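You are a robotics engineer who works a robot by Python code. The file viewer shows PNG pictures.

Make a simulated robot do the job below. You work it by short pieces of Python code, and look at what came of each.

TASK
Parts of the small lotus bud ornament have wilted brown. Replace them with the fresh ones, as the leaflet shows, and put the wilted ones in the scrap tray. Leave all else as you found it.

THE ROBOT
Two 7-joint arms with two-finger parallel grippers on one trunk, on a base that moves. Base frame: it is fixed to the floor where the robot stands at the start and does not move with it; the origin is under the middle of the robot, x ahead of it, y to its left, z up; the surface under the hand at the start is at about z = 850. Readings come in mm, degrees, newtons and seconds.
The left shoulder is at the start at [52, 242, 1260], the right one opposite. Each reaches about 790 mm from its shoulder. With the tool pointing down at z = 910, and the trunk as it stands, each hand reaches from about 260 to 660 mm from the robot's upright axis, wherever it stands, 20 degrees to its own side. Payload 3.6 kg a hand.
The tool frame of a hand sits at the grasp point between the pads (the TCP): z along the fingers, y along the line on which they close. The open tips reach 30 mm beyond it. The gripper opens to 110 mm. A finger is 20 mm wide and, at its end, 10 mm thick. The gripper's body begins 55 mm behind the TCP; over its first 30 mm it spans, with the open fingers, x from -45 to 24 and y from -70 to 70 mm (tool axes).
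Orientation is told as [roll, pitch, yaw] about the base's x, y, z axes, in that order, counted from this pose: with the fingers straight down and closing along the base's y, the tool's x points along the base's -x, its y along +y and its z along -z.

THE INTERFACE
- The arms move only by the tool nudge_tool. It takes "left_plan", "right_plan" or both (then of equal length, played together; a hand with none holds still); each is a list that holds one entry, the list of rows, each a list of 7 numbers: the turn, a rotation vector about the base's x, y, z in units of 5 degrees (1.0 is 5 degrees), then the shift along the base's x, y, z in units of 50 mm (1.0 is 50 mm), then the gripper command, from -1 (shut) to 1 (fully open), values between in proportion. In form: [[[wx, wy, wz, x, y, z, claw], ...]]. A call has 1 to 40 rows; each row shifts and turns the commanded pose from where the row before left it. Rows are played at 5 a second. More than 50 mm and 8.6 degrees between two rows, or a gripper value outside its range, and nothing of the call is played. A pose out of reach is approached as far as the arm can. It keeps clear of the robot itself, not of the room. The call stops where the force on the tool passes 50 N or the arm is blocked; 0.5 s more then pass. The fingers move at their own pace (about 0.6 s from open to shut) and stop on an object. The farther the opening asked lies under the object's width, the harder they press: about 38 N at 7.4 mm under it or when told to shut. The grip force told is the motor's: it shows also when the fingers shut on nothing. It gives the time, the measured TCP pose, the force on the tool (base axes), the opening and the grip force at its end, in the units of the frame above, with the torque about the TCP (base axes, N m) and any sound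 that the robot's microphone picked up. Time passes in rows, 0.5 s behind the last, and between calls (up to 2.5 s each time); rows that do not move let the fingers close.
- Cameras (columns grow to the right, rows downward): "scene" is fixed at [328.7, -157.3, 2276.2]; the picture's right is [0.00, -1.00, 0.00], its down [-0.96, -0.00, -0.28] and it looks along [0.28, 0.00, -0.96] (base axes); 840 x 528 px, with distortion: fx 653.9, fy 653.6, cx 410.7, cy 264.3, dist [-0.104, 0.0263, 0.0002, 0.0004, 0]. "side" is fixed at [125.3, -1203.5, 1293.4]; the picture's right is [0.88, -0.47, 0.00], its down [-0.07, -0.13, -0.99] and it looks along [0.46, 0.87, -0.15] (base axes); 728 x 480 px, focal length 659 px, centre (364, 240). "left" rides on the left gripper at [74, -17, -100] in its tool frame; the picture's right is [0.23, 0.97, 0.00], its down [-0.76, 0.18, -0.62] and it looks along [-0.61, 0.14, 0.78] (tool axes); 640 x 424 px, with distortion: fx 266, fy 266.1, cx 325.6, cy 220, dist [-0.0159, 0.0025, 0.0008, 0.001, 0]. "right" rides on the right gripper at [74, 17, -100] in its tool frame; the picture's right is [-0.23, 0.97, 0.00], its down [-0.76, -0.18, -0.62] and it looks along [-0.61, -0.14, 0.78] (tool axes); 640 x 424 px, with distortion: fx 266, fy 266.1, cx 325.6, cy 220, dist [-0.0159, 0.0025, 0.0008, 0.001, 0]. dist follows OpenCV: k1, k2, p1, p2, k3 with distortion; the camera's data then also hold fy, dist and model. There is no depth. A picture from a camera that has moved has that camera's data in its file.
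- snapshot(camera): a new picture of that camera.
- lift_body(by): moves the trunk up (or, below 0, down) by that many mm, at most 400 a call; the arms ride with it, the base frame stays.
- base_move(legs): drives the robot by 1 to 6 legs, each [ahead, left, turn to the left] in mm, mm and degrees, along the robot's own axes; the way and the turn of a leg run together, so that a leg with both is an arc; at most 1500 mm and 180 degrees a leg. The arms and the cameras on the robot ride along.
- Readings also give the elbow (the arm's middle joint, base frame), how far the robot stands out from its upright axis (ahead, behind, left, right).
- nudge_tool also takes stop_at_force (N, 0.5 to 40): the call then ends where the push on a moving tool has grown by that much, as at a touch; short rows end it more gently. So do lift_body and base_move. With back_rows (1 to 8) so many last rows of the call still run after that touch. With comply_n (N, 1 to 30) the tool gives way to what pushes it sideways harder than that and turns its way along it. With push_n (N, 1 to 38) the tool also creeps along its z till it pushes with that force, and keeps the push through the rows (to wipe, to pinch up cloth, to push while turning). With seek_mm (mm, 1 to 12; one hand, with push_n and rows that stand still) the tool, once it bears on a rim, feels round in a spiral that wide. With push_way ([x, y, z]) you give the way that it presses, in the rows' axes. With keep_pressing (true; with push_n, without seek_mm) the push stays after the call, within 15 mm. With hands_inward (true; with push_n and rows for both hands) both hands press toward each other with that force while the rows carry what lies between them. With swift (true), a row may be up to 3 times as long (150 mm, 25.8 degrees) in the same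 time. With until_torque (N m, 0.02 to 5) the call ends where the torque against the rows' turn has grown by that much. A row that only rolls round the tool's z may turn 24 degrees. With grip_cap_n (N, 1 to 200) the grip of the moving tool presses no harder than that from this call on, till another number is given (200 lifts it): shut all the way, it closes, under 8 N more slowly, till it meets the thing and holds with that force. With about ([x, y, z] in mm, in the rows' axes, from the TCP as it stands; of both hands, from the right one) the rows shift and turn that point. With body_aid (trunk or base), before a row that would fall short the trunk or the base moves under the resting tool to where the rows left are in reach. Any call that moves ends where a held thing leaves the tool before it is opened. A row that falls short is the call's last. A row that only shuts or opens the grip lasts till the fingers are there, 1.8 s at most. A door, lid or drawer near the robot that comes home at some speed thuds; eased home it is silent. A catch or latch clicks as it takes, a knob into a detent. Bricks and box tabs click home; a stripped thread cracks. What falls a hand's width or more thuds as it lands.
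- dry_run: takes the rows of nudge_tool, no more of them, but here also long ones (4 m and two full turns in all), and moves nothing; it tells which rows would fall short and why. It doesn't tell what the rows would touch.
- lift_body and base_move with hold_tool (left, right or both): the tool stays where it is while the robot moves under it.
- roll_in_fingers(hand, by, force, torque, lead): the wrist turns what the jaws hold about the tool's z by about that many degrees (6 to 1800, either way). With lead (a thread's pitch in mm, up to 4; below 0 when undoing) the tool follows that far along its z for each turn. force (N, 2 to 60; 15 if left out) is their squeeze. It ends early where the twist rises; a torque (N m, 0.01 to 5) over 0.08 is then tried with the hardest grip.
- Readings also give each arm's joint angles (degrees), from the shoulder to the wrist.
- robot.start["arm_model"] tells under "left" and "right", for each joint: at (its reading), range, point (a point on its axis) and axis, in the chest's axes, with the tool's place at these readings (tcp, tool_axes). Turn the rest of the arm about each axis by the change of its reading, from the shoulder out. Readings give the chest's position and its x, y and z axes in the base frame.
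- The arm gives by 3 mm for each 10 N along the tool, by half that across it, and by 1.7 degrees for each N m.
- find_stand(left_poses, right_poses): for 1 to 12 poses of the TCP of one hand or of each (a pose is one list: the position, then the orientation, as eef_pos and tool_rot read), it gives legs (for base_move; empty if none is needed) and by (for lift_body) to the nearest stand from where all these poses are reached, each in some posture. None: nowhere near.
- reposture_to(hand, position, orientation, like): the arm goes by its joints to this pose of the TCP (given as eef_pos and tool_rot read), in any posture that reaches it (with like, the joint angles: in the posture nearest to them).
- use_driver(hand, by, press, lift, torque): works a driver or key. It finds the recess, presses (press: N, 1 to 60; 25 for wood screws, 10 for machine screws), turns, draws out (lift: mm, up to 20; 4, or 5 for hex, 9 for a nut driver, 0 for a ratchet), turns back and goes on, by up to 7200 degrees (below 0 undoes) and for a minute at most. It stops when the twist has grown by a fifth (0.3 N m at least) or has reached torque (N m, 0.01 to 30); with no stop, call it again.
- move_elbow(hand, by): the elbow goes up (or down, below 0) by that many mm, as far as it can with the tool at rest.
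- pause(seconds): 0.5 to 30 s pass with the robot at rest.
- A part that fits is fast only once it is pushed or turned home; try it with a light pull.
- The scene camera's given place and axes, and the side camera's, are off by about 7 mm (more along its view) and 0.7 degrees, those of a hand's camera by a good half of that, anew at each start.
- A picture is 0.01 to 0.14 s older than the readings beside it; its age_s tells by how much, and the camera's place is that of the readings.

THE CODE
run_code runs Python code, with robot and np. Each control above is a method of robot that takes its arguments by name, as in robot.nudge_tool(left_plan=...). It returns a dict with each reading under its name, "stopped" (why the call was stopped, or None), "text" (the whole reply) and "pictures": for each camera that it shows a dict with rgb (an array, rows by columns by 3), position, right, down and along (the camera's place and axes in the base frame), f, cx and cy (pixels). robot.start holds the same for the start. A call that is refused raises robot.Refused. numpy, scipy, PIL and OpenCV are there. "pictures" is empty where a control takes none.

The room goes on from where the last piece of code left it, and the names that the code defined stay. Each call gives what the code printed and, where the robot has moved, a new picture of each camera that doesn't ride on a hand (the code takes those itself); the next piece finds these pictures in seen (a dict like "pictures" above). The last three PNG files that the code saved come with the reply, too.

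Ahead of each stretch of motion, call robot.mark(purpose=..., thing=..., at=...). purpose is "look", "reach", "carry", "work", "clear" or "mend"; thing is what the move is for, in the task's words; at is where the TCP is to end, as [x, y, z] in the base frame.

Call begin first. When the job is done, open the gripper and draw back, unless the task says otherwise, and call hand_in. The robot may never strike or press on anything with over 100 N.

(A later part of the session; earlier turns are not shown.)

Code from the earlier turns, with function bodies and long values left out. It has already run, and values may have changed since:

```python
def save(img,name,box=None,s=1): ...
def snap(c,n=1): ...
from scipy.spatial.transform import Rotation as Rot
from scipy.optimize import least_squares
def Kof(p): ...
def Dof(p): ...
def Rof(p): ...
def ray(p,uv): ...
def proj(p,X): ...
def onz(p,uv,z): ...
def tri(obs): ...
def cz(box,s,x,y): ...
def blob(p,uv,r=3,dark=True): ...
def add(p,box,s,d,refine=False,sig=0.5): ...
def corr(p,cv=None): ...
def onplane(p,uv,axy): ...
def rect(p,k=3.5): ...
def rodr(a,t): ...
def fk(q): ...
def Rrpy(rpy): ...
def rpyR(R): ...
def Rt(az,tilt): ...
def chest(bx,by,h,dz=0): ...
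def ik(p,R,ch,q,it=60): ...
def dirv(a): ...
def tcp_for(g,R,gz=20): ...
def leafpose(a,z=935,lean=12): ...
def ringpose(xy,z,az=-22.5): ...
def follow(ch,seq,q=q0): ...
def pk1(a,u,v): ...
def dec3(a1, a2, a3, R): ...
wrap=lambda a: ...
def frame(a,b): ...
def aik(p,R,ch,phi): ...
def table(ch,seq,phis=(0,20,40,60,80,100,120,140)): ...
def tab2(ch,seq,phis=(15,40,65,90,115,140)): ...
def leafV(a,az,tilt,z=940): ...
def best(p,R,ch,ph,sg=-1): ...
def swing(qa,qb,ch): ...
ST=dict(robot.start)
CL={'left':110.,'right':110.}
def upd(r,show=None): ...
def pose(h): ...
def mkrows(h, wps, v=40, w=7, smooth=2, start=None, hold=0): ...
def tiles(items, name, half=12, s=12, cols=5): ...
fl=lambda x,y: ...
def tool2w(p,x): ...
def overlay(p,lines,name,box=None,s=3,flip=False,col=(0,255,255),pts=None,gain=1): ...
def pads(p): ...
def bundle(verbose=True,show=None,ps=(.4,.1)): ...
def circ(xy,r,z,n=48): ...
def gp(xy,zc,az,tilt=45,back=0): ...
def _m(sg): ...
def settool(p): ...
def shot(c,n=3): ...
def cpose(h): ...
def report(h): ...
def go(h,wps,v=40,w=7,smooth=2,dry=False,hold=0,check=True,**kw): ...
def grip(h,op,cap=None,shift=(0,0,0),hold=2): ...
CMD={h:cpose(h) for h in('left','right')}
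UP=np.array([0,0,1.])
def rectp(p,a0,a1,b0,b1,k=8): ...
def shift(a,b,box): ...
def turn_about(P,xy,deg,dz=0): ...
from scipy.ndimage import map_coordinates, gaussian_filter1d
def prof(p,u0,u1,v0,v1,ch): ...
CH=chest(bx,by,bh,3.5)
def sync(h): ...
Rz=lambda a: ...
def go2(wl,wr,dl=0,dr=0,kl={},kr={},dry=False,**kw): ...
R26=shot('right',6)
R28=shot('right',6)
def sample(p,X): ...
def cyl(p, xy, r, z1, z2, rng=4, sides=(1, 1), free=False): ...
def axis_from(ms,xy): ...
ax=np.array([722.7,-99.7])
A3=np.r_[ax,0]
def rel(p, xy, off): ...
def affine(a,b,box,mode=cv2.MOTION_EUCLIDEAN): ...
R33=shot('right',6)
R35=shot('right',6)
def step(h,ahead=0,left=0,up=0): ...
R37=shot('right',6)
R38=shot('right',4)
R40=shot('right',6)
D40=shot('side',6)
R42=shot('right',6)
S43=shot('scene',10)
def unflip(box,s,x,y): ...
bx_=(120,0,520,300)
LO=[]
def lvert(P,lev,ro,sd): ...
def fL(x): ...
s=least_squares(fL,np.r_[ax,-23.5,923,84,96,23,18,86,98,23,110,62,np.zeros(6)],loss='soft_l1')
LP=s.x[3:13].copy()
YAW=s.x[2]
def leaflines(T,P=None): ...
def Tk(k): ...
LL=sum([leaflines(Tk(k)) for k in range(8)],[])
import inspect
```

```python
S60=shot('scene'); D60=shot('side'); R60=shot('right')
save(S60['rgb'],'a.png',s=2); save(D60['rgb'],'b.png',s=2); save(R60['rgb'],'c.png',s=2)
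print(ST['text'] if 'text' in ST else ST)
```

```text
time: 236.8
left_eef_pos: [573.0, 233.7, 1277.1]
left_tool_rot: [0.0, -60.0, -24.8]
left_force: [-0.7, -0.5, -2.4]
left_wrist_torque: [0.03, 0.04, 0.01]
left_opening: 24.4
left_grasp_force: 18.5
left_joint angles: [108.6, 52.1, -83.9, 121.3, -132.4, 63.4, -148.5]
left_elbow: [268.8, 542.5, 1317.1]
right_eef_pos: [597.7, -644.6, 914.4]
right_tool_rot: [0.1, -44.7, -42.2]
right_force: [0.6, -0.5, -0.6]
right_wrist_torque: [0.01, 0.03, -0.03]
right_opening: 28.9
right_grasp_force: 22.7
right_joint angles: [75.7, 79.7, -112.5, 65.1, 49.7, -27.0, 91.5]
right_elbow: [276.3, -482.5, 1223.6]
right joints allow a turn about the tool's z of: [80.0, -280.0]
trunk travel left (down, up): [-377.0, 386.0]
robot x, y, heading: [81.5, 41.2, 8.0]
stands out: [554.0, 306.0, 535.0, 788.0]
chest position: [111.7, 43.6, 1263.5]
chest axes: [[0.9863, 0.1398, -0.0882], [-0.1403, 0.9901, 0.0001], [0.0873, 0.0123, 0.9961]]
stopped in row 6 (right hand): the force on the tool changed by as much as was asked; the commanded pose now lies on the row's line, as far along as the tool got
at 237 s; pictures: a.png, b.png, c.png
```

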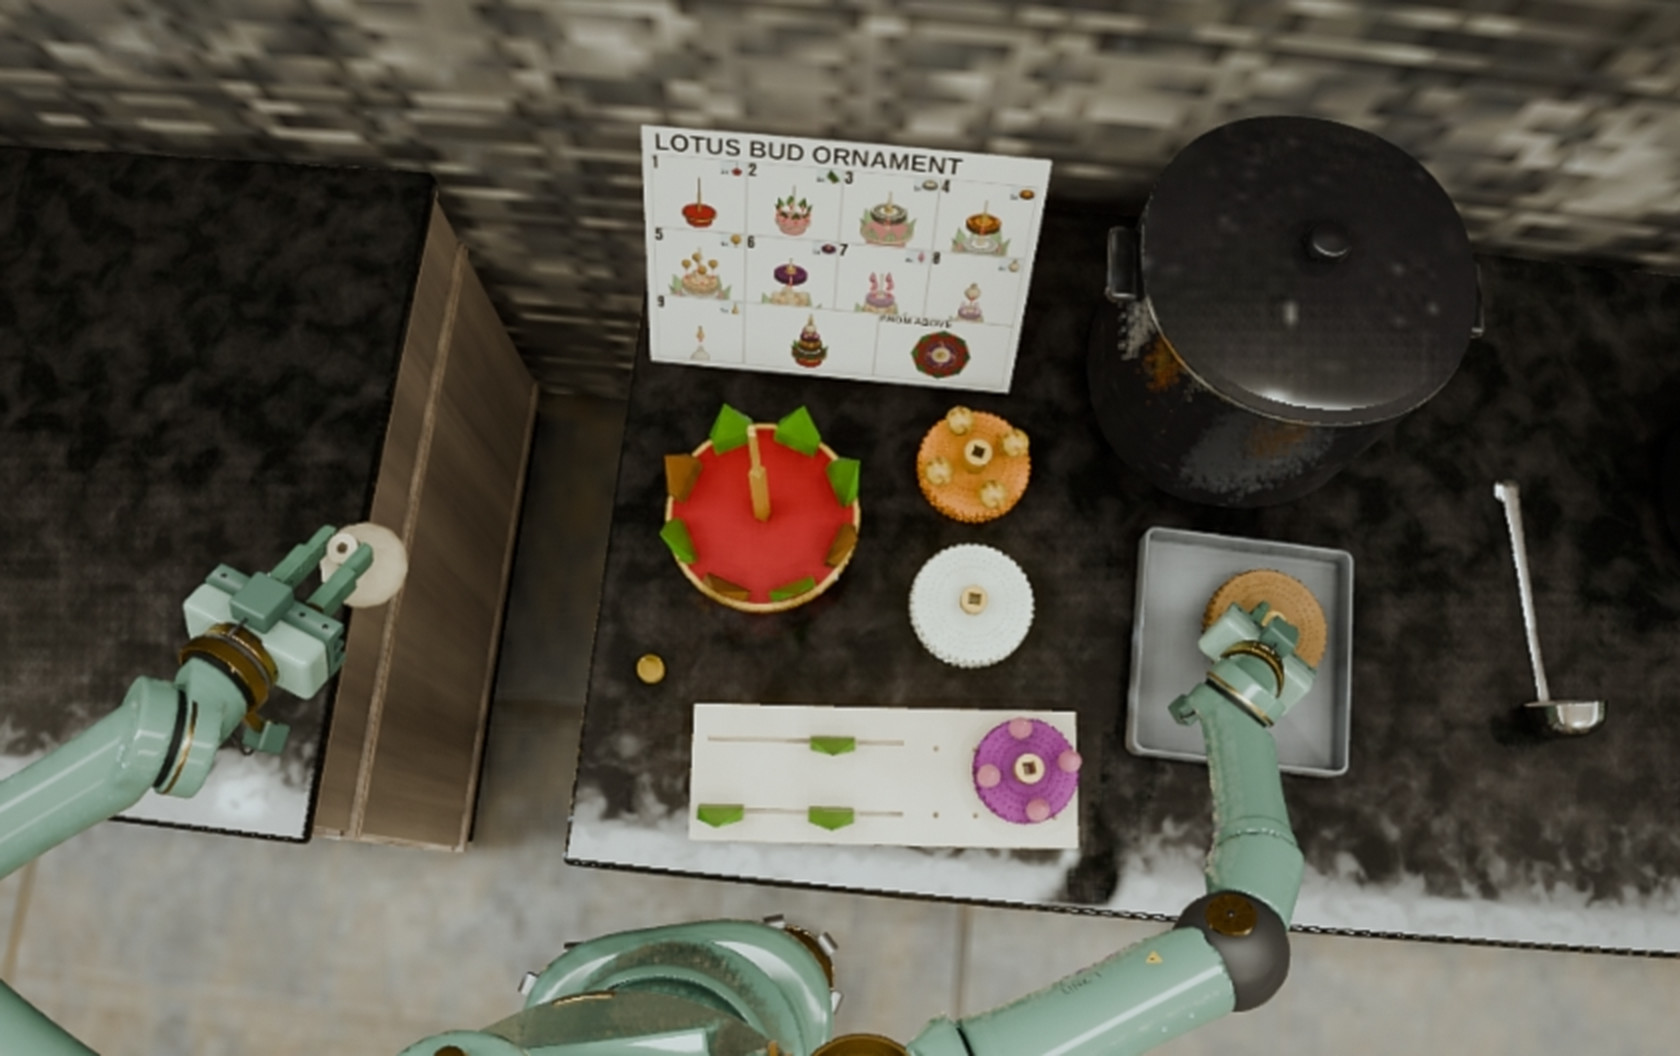

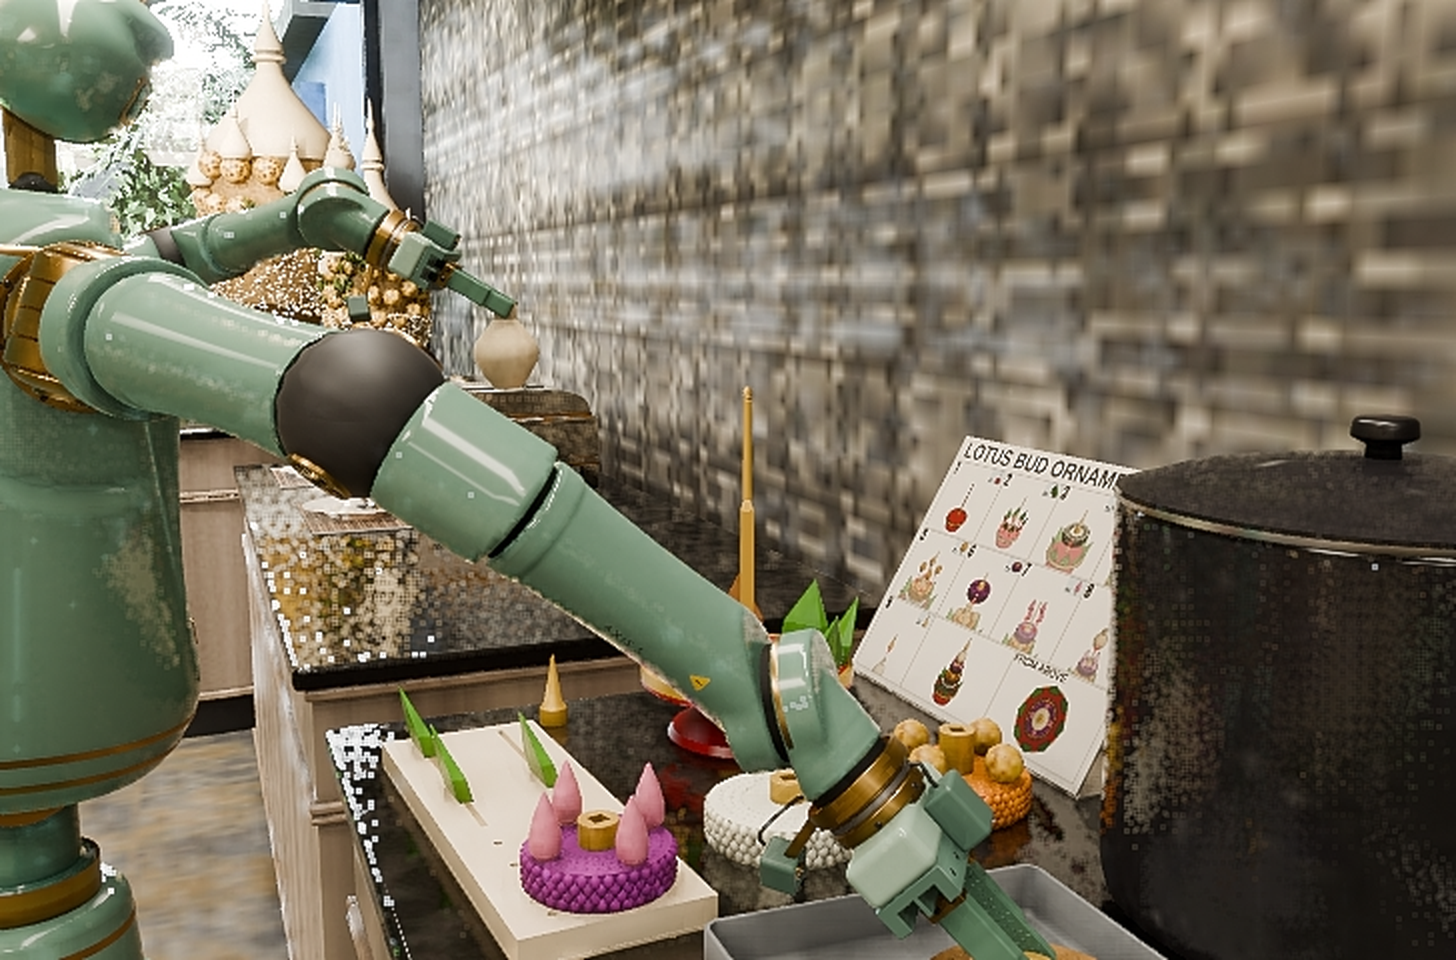

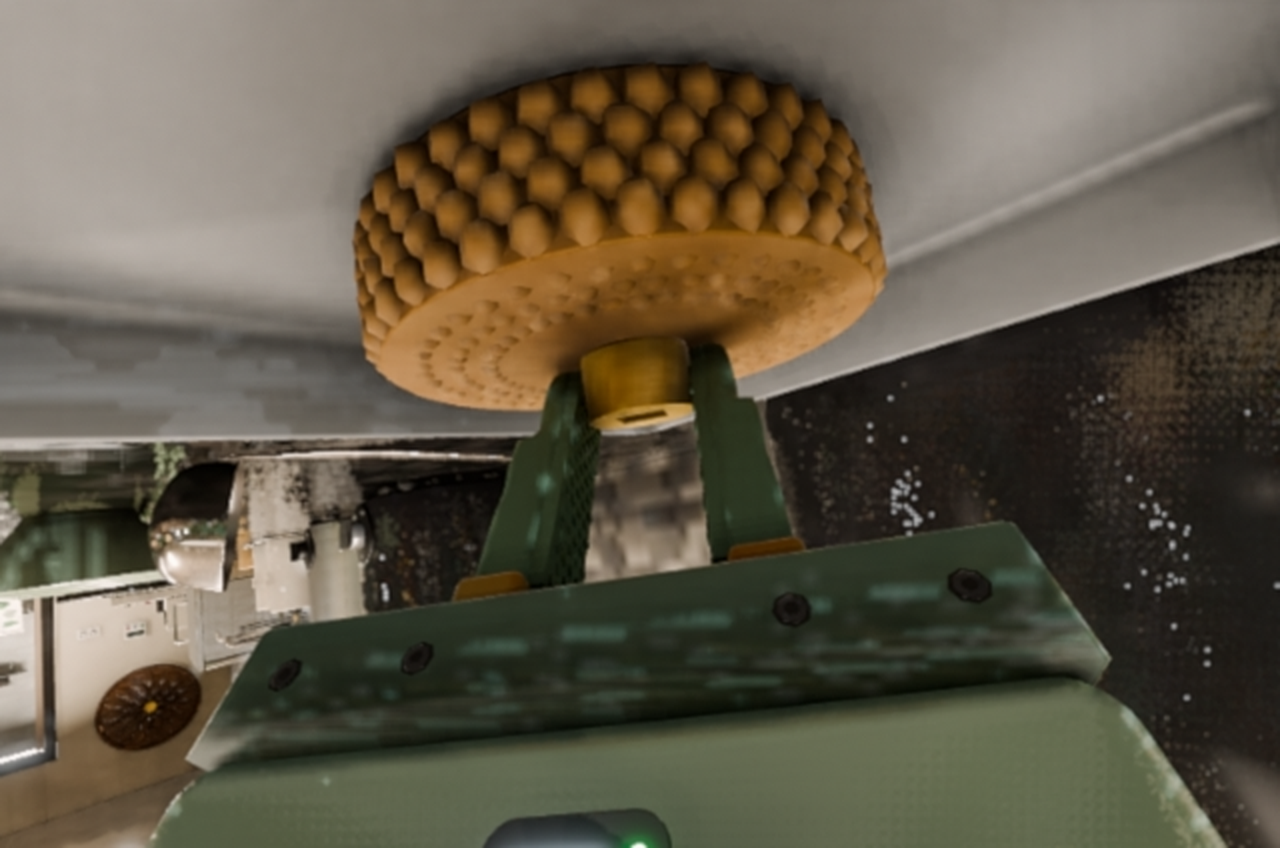

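```python
print(A3, CH if 'CH' in globals() else None)
def TG(c,azl,tilt=6,h=13.0,dr=0):
    # c: middle of the leaf's underside; grip across the leaf's width
    R=Rt(azl-180,tilt); P=np.array(c,float)+dirv(azl)*(h*np.tan(np.radians(15))+dr)+h*UP
    return P-R@np.array([0,0,22.]),R
def slot(k): return np.r_[A3[:2],924.3]+88.2*dirv(YAW+45*k)
FR={'A':np.array([390+21.3,-58,872]),'B':np.array([388+21.3,-174,872]),'C':np.array([458+21.3,-175,872])}
CH=(np.array(ST['chest position']),np.array(ST['chest axes']).T)
up=lambda P,d:(P[0]+d*UP,P[1])
seq=[]
for t in (0,6,15):
    seq+=[(f'W2 {t}',TG(slot(4),YAW+180,t)),(f'W3 {t}',TG(slot(6),YAW+270,t)),(f'B {t}',TG(FR['B'],178.8,t)),(f'B+ {t}',up(TG(FR['B'],178.8,t),70)),(f'C {t}',TG(FR['C'],178.8,t)),(f'C+ {t}',up(TG(FR['C'],178.8,t),70))]
tab2(CH,seq)
L=[l for k in range(8) for l in leaflines(Tk(k))]
overlay(S60,L,'a.png',(320,190,445,315),8)
def Tc(c,az): return lambda v: np.array(c)+Rz(az)@(v-np.array([88.2,0,LP[0]]))
L=[l for k in FR for l in leaflines(Tc(FR[k],178.8))]
overlay(S60,L,'b.png',(335,345,470,430),8)
overlay(D60,L,'c.png',(180,330,300,420),9)
```

```text
[722.7 -99.7   0. ] (array([ 113.78,   45.75, 1265.6 ]), array([[ 0.99, -0.14,  0.09],
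       [ 0.14,  0.99,  0.01],
       [-0.09,  0.  ,  1.  ]]))
W2 0      84,-158, 118[  6]   94,-139, 119[ 25]  102,-118, 115[ 46]  110, -97, 110[ 53]  122, -76, 102[ 28]  139, -58,  89[  4]
W3 0      74,-145,   2[ 19]   89,-132,   6[ 32]  101,-114,   4[ 50]  112, -95,  -1[ 52]  126, -77,  -9[ 27]  145, -62, -21[ -0]
B 0              -            99,-152, 111[ 11]   91,-121, 108[ 11]   86, -95, 108[ 11]   80, -69, 112[ 11]   70, -44, 120[-14]
B+ 0             -                   -           112,-135, 122[  4]  101,-102, 113[  4]   93, -72, 110[  4]   86, -44, 110[-17]
C 0              -            99,-149, 104[ 15]   95,-119, 100[ 24]   92, -93,  98[ 24]   91, -66,  97[ 16]   89, -41,  97[-11]
C+ 0             -                   -           112,-132, 112[ 18]  105,-100, 103[ 18]  103, -71,  97[ 11]  104, -44,  89[-13]
W2 6      75,-153, 114[ 11]   88,-138, 119[ 26]   96,-118, 119[ 46]  103, -96, 115[ 54]  112, -75, 109[ 28]  127, -54,  98[  4]
W3 6      77,-141,  -1[ 23]   90,-126,   2[ 38]  101,-108,   0[ 56]  112, -88,  -5[ 52]  126, -70, -13[ 26]  147, -54, -27[ -2]
B 6       89,-167,  99[ -3]   85,-142, 103[  7]   81,-118, 107[  7]   77, -95, 112[  7]   69, -72, 120[  7]   57, -50, 135[-14]
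B+ 6             -                   -                   -                   -                   -                   -         
C 6       89,-165,  95[ -1]   87,-140,  97[ 20]   86,-116,  99[ 20]   84, -91, 102[ 20]   80, -66, 106[ 14]   73, -42, 113[-12]
C+ 6             -                   -           104,-129, 111[ 14]   97, -98, 106[ 14]   92, -70, 104[ 10]   88, -43, 104[-15]
W2 15     61,-145, 108[ 19]   77,-136, 120[ 28]   86,-119, 124[ 45]   93, -98, 124[ 48]  100, -76, 121[ 27]  109, -54, 116[  4]
W3 15     80,-134,  -6[ 30]   92,-117,  -4[ 47]  102, -98,  -6[ 62]  113, -78, -12[ 51]  128, -60, -21[ 25]  153, -45, -39[ -4]
B 15      59,-138,  74[  3]   65,-128,  92[  3]   65,-113, 106[  3]   62, -96, 119[  3]   55, -79, 133[  3]   44, -63, 152[-15]
B+ 15            -                   -                   -                   -                   -                   -         
C 15      63,-140,  74[ 14]   70,-128,  89[ 14]   72,-110,  99[ 14]   69, -90, 108[ 14]   64, -69, 119[ 12]   53, -50, 135[-13]
C+ 15            -            99,-154, 113[  7]   90,-124, 110[  7]   84, -97, 111[  7]   77, -72, 116[  7]   66, -48, 126[-16]
at 237 s; pictures: a.png, b.png, c.png
```

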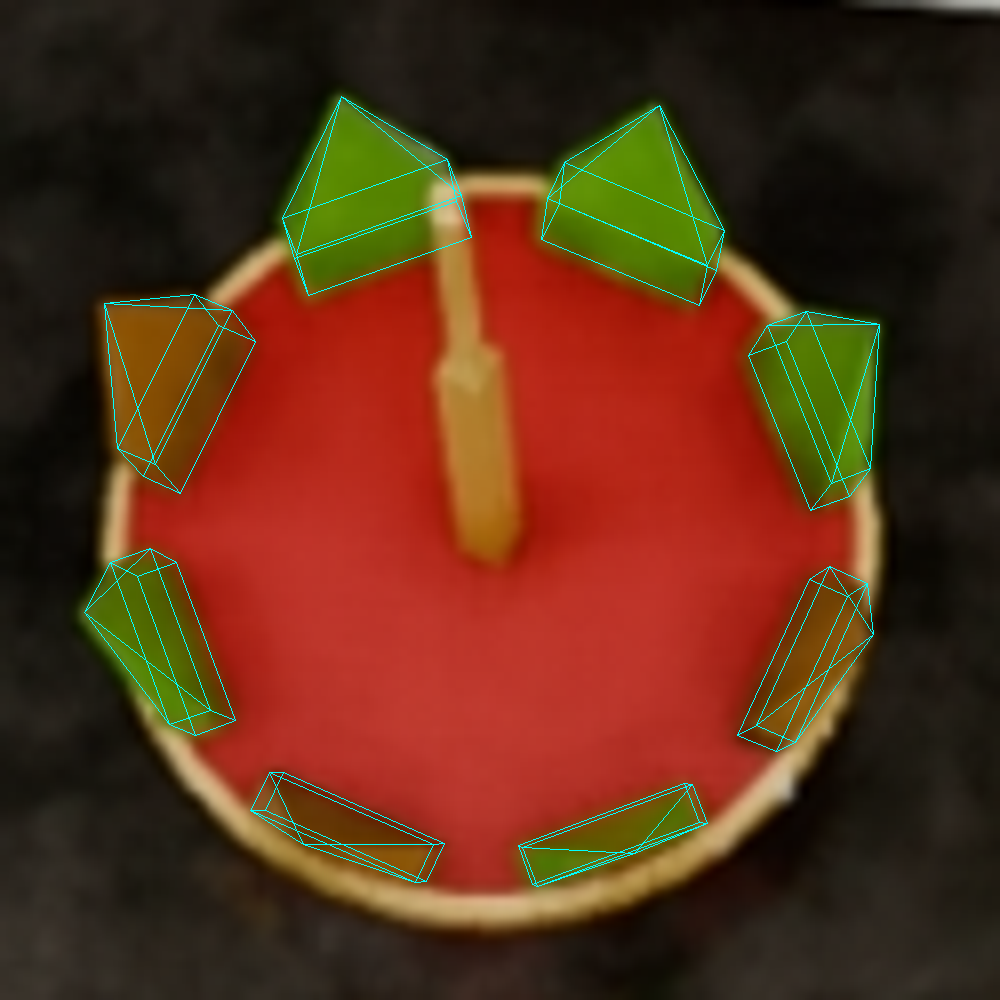

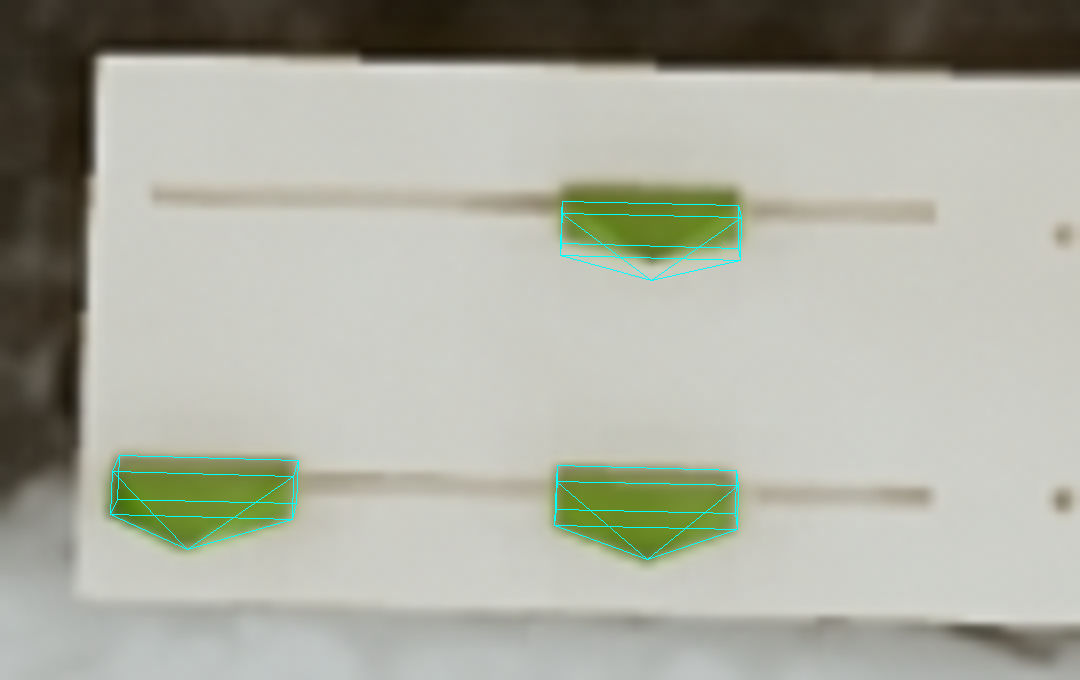

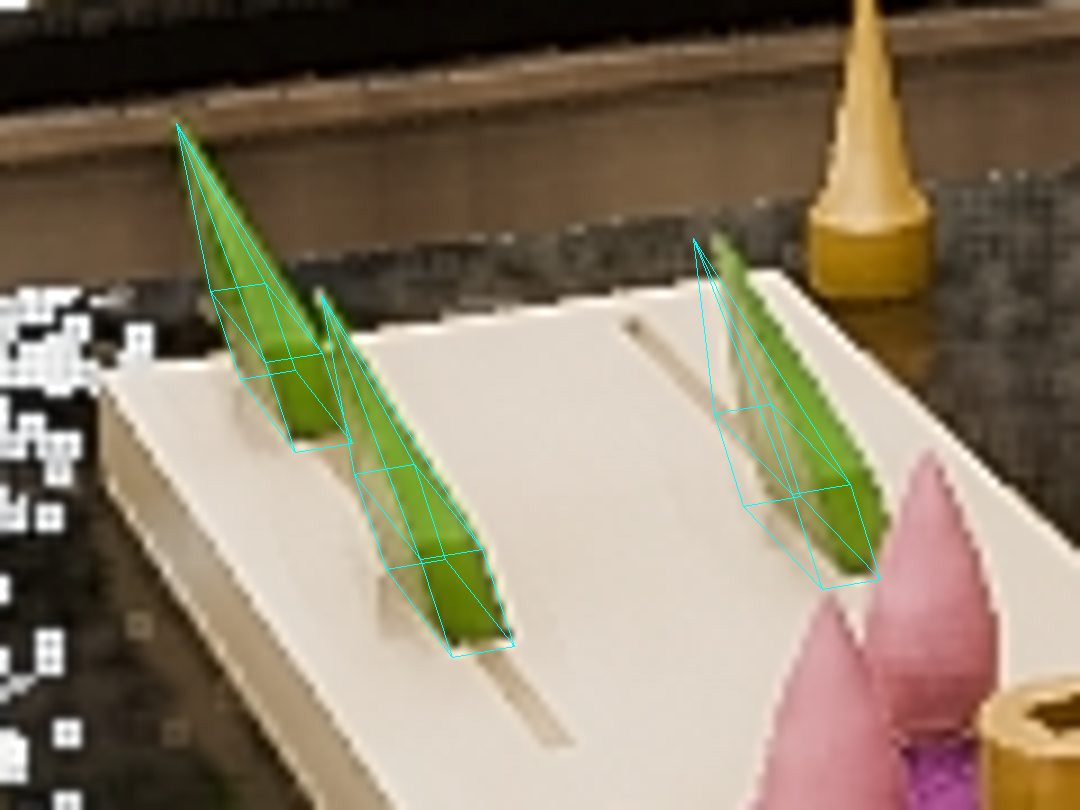

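```python
FR['C']=np.array([484.3,-175,872]); FR['B']=np.array([409.8,-174,872]); FR['A']=np.array([411.8,-58,872])
G2=TG(slot(4),YAW+180,2)
p0,R0=CMD['right']
robot.mark(purpose='clear',thing='wilted ring',at=(p0+np.array([-8,8,40])).tolist())
grip('right',56,hold=0)
robot.mark(purpose='reach',thing='wilted leaf',at=G2[0].tolist())
wps=[(p0+np.array([-8,8,35]),R0,57,25),(np.array([590,-480,1040]),Rt(-34,28),57),(np.array([620,-170,1060]),Rt(-25,5),57),(G2[0]+np.array([0,0,88]),G2[1],57,30),(G2[0]+20*UP,G2[1],57,22)]
tr=go('right',wps,dry=True)
r=go('right',wps)
R61=shot('right')
overlay(R61,[l for k in (3,4,5) for l in leaflines(Tk(k))]+pads(R61),'a.png',(150,20,500,300),3.5,flip=True,gain=1.3)
save(R61['rgb'][::-1,::-1],'b.png',s=2)
```

```text
t=237.4 stop=None right p=[600.5, -645.2, 913.9] rot=[0.0, -44.7, -42.2] F=[0.7, -0.8, 0.6] T=[-0.03, -0.03, 0.0] open=56.0 grip=0.4
   q=[76.0, 80.0, -113.0, 65.0, 50.0, -27.0, 91.0] elbow=[280.5, -482.0, 1219.9] chest=[111.6, 43.7, 1263.6]
   > right joints allow a turn about the tool's z of: [80.0, -280.0]
   cam pose [ 597.78 -644.76  913.95] [  0.15 -44.76 -42.37] cam-cmd [ 0.29  0.39 -0.54] [-0.07 -0.06 -0.08] read-cam(tool) [-1.6   1.5   1.66]
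DRY 23 every row is in reach
t=242.4 stop=None right p=[638.3, -63.3, 979.0] rot=[0.0, -2.3, -24.2] F=[0.3, 1.0, -0.3] T=[-0.02, -0.04, -0.02] open=56.0 grip=0.0
   q=[88.0, 31.0, -97.0, 81.0, 112.0, -94.0, 112.0] elbow=[459.6, -286.6, 1227.6] chest=[110.3, 45.5, 1264.5]
   > right joints allow a turn about the tool's z of: [80.0, -290.0]
   cam pose [639.84 -62.87 979.03] [  0.01  -2.28 -24.17] cam-cmd [ 1.65 -0.66 -0.25] [-0.11 -0.25 -0.25] read-cam(tool) [ 1.23 -1.03 -0.02]
at 242 s; pictures: scene, side, a.png, b.png
```

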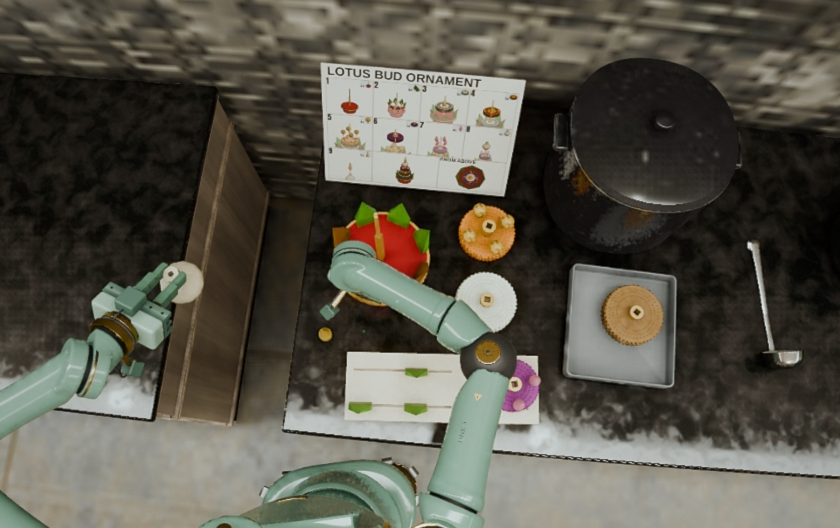

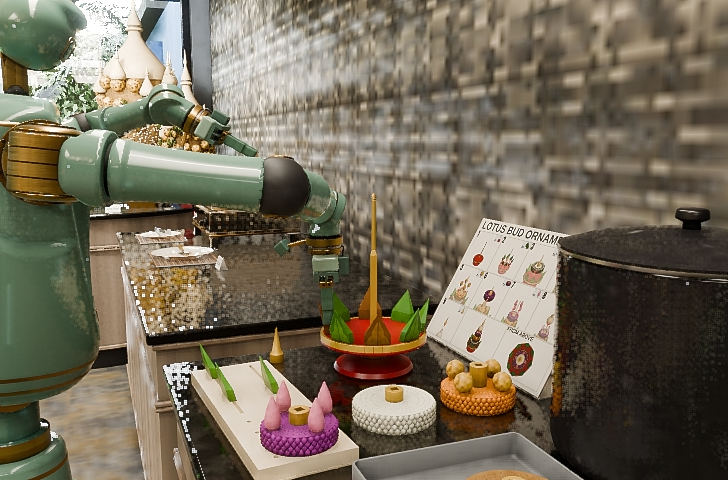

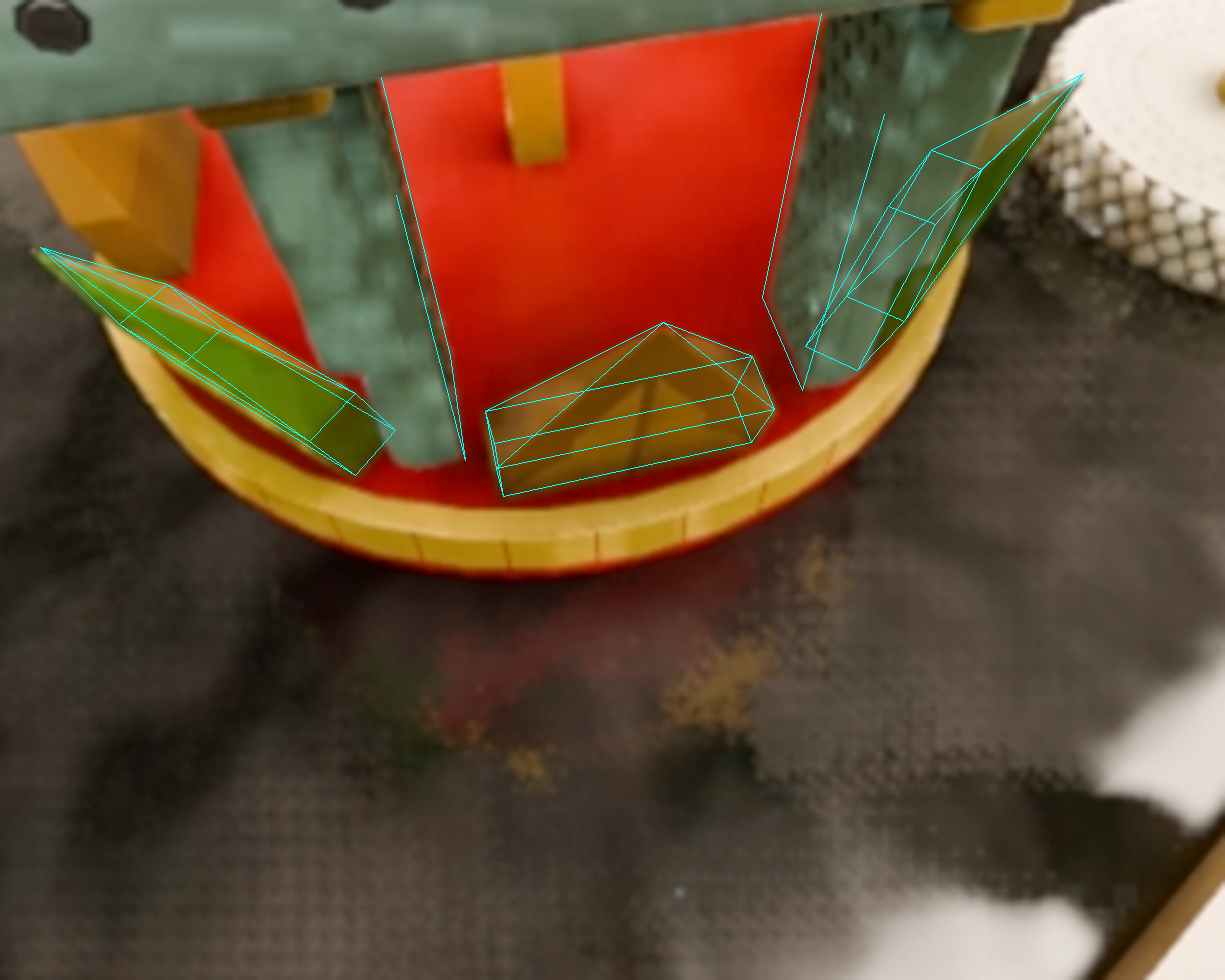

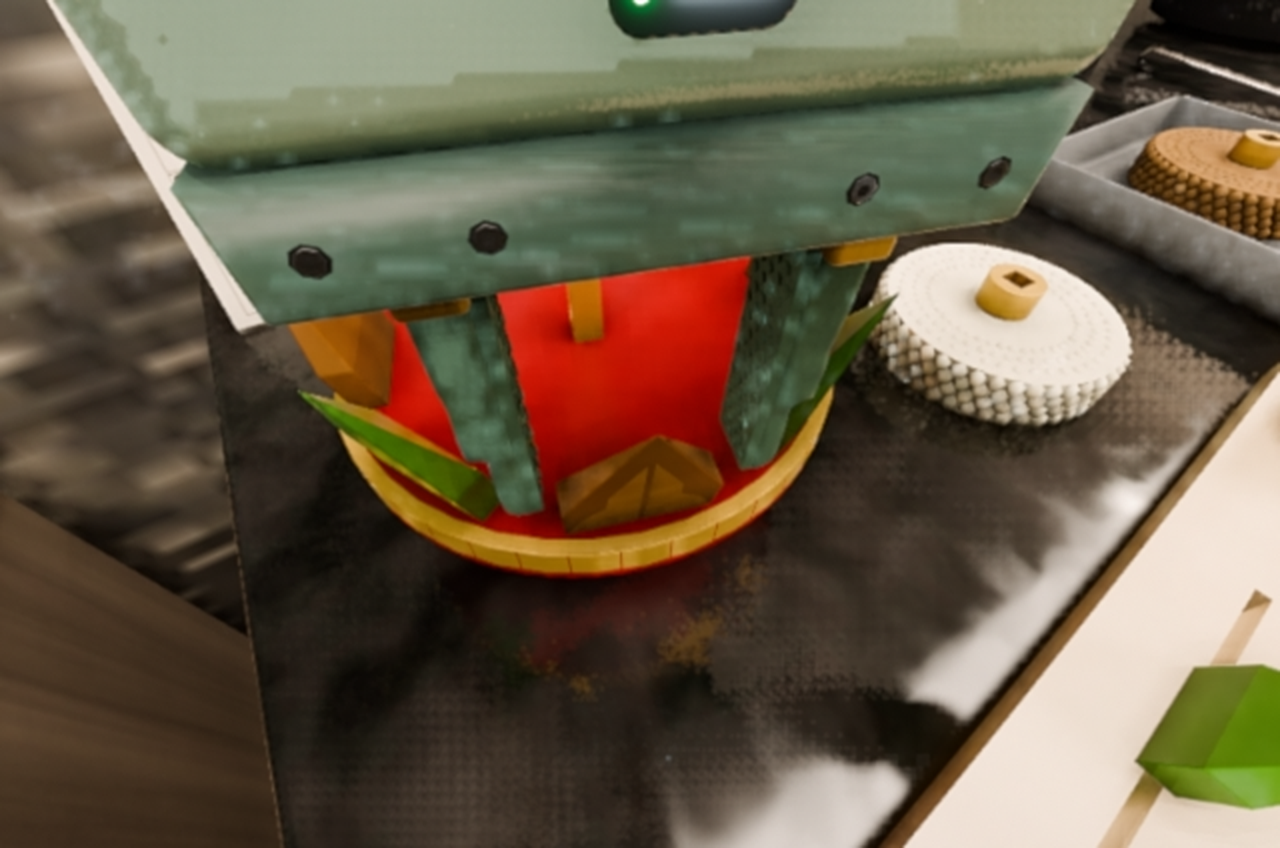

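```python
from scipy.spatial import ConvexHull
from scipy.optimize import least_squares
def LV(P=None):
    P=LP if P is None else P
    return np.array([lvert(P,l,ro,sd) for l in 'bs' for ro in 'io' for sd in (1,-1)]+[lvert(P,'t',0,0)])-np.array([88.2,0,LP[0]])
def lpose(c,R,x):
    # x: radial, lateral, up, roll(about radial), lean(about lateral), yaw
    return np.array(c)+R@x[:3], R@Rot.from_rotvec(np.radians(x[3:6])).as_matrix()
def LL(c,R): return leaflines(lambda v: c+R@(v-np.array([88.2,0,LP[0]])))
def samp2(p,uv):
    g=p['rgb'].astype(float); u=uv.reshape(-1,2)
    return np.stack([map_coordinates(g[...,c],[u[:,1],u[:,0]],order=3,mode='nearest') for c in range(3)],-1).reshape(uv.shape[:-1]+(3,))
def fitleaf(ps,c,R,free=(0,1,2,5),rng=(4,2.5,1.5,1.5),prior=(3,3,1.5,2,2,2),skip=(),show=False):
    ps=ps if isinstance(ps,list) else [ps]
    V=LV(); x=np.zeros(6); free=list(free); qs=[corr(p) for p in ps]
    for rg in rng:
        c1,R1=lpose(c,R,x); obs=[]
        for n_,(p,q) in enumerate(zip(ps,qs)):
            uv=proj(q,c1+V@R1.T); hv=ConvexHull(uv).vertices
            for a,b in zip(hv,np.roll(hv,-1)):
                if (a,b) in skip or (b,a) in skip: continue
                d=uv[b]-uv[a]; L_=np.linalg.norm(d)
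                if L_<4: continue
                n=np.array([d[1],-d[0]])/L_
                for t in np.arange(2,L_-2+1e-6,2.0)/L_:
                    X=V[a]*(1-t)+V[b]*t; m=proj(q,c1+R1@X)[0]; s=np.arange(-rg-1,rg+1,0.1)
                    I=samp2(p,m+s[None,:,None]*n+np.array([-0.7,0,0.7])[:,None,None]*d/L_).mean(0)
                    G=np.linalg.norm(gaussian_filter1d(I,5,axis=0,order=1),axis=1)*10; G[:10]=0;G[-10:]=0; i=G.argmax()
                    if G[i]>5 and 10<i<len(s)-11: obs.append((n_,X,n,m+s[i]*n,min(1,G[i]/15)))
        N=np.array([o[0] for o in obs]); X=np.array([o[1] for o in obs]); Nn=np.array([o[2] for o in obs]); M=np.array([o[3] for o in obs]); W=np.array([o[4] for o in obs])
        def res(y):
            xx=np.zeros(6); xx[free]=y[:-1]; c2,R2=lpose(c,R,xx); uv=np.zeros_like(M)
            for n_,q in enumerate(qs): 
                if (N==n_).any(): uv[N==n_]=proj(q,c2+X[N==n_]@R2.T)
            return np.r_[W*(((uv-M)*Nn).sum(1)+y[-1]),0.6*y[:-1]/np.array(prior)[free],y[-1]*1.0]
        sol=least_squares(res,np.r_[x[free],0],loss='cauchy',f_scale=0.5); x[free]=sol.x[:-1]
    c1,R1=lpose(c,R,x)
    print('fit',np.round(x,2),'grow',round(sol.x[-1],2),'n',len(obs),'med',round(np.median(abs(sol.fun)),2))
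    p=ps[-1]; print('   in tool',np.round(p['R'].T@(c1-p['tcp']),2),'rot',np.round(np.degrees(Rot.from_matrix(p['R'].T@R1@np.diag([1,-1,-1])).as_rotvec()),2))
    return c1,R1
c,R=fitleaf(R61,slot(4),Rz(YAW+180))
c,R=fitleaf(R61,slot(4),Rz(YAW+180),free=(0,1,2,3,4,5))
overlay(R61,LL(c,R),'a.png',(265,130,385,230),9,flip=True,gain=1.5)
save((255*(R61['rgb']/255)**0.66)[::-1,::-1],'b.png',(640-385,424-230,640-265,424-130),9)
print(R61['R'].T@(slot(4)-R61['tcp']), G2[1].T@(slot(4)-G2[0]-20*UP))
```

```text
fit [ 0.85 -0.28  0.39  0.    0.   -0.15] grow 0.66 n 94 med 0.13
   in tool [ 0.54  0.21 54.36] rot [ 0.    2.28 -0.1 ]
fit [ 0.1  -0.16 -0.44  0.01  0.43 -0.09] grow 0.98 n 95 med 0.09
   in tool [-0.18  0.09 55.22] rot [ 0.01  1.84 -0.16]
[-0.3  -0.06 54.79] [-2.33  0.   55.1 ]
at 242 s; pictures: a.png, b.png
```

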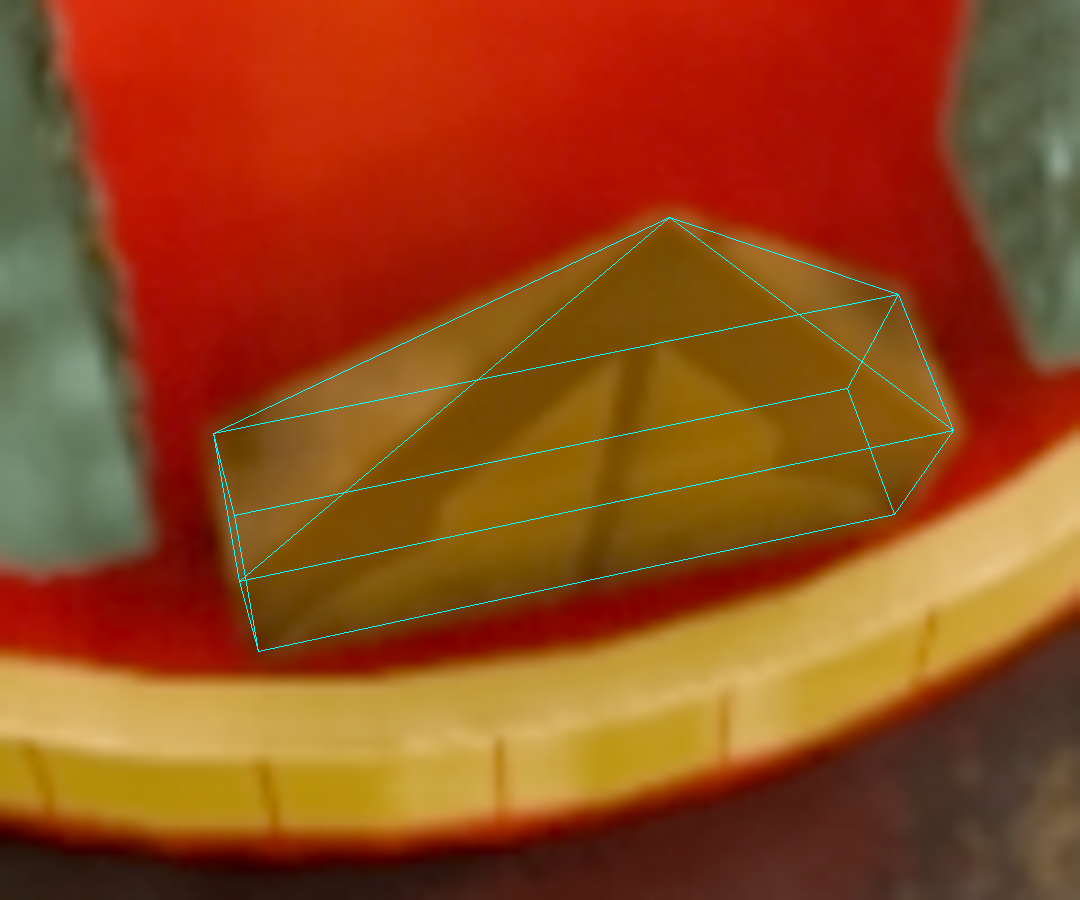

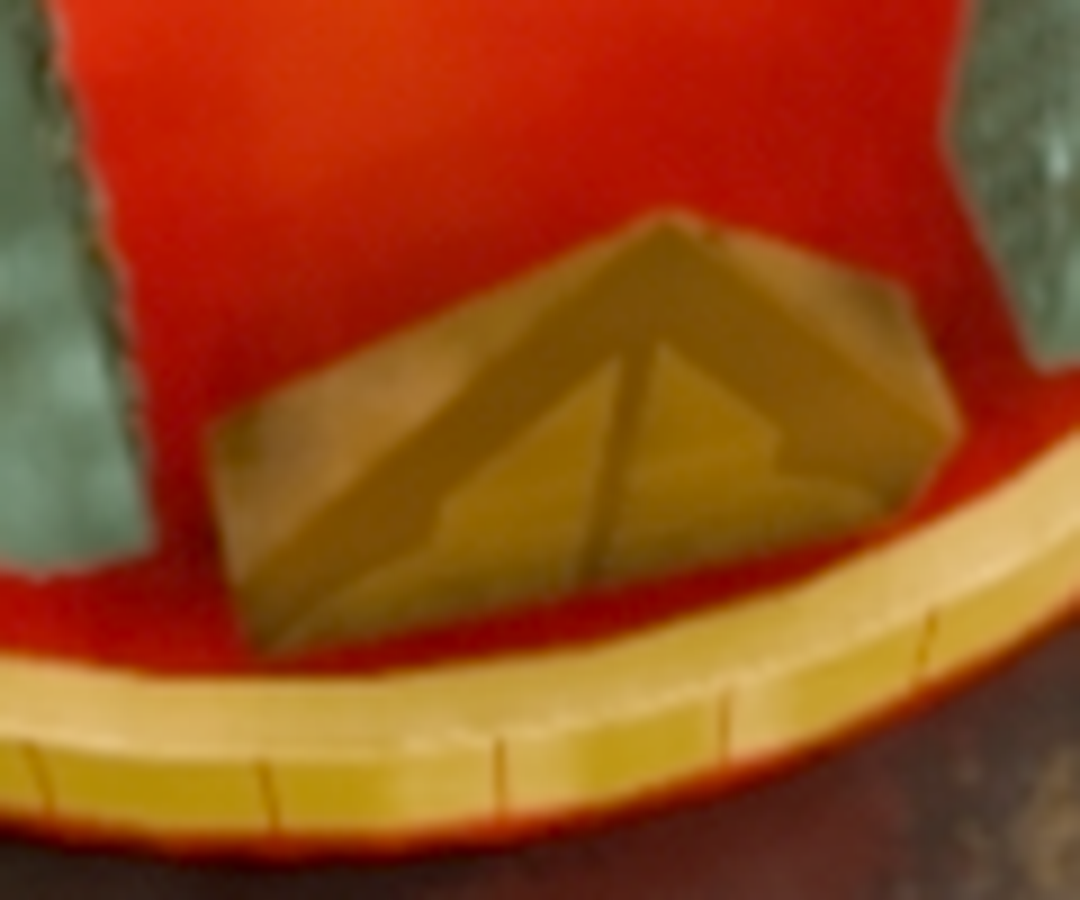

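```python
p,R=CMD['right']
robot.mark(purpose='reach',thing='wilted leaf',at=(p-19*UP).tolist())
r=go('right',[(p-19*UP+1.3*dirv(YAW+180),R,55)],v=6,smooth=0,stop_at_force=4)
if not r['stopped']:
    R62=shot('right'); c62,Q62=fitleaf(R62,slot(4),Rz(YAW+180))
    r=grip('right',0,cap=30,hold=2)
R63=shot('right'); c63,Q63=fitleaf(R63,slot(4),Rz(YAW+180))
overlay(R63,LL(c63,Q63)+pads(R63),'a.png',(245,110,405,250),7,flip=True,gain=1.5)
D=shot('side'); save(D['rgb'],'b.png',(300,260,440,390),7)
```

```text
t=243.9 stop=None right p=[638.4, -62.2, 959.3] rot=[-0.1, -2.1, -23.9] F=[-0.2, 0.7, 0.2] T=[0.03, 0.02, 0.02] open=54.5 grip=0.2
   q=[87.0, 30.0, -99.0, 80.0, 110.0, -91.0, 110.0] elbow=[461.3, -282.0, 1220.8] chest=[111.4, 45.0, 1263.1]
   > right joints allow a turn about the tool's z of: [80.0, -290.0]
   cam pose [637.8  -62.28 958.73] [ -0.01  -2.2  -23.95] cam-cmd [ 0.8  -0.59 -1.56] [-0.09 -0.18 -0.02] read-cam(tool) [-0.54  0.31 -0.55]
fit [ 1.1  -0.05 -0.12  0.    0.   -0.39] grow 0.57 n 106 med 0.13
   in tool [-2.16  0.27 34.65] rot [0.   2.2  0.36]
t=244.9 stop=None right p=[638.4, -62.0, 959.8] rot=[0.0, -2.1, -23.9] F=[-0.2, -0.2, 0.1] T=[0.0, 0.02, -0.02] open=47.1 grip=28.1
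   q=[88.0, 30.0, -99.0, 80.0, 110.0, -91.0, 110.0] elbow=[461.3, -282.0, 1220.8] chest=[111.5, 45.1, 1263.1]
   > right joints allow a turn about the tool's z of: [80.0, -290.0]
   cam pose [637.73 -61.36 959.63] [  0.    -2.13 -23.9 ] cam-cmd [ 0.73  0.32 -0.66] [-0.05 -0.12  0.02] read-cam(tool) [-0.88 -0.31 -0.14]
fit [ 3.23 -0.47  2.7   0.    0.   -0.17] grow 0.18 n 104 med 0.25
   in tool [-0.57 -0.12 32.67] rot [0.01 2.13 0.19]
at 245 s; pictures: scene, side, a.png, b.png
```

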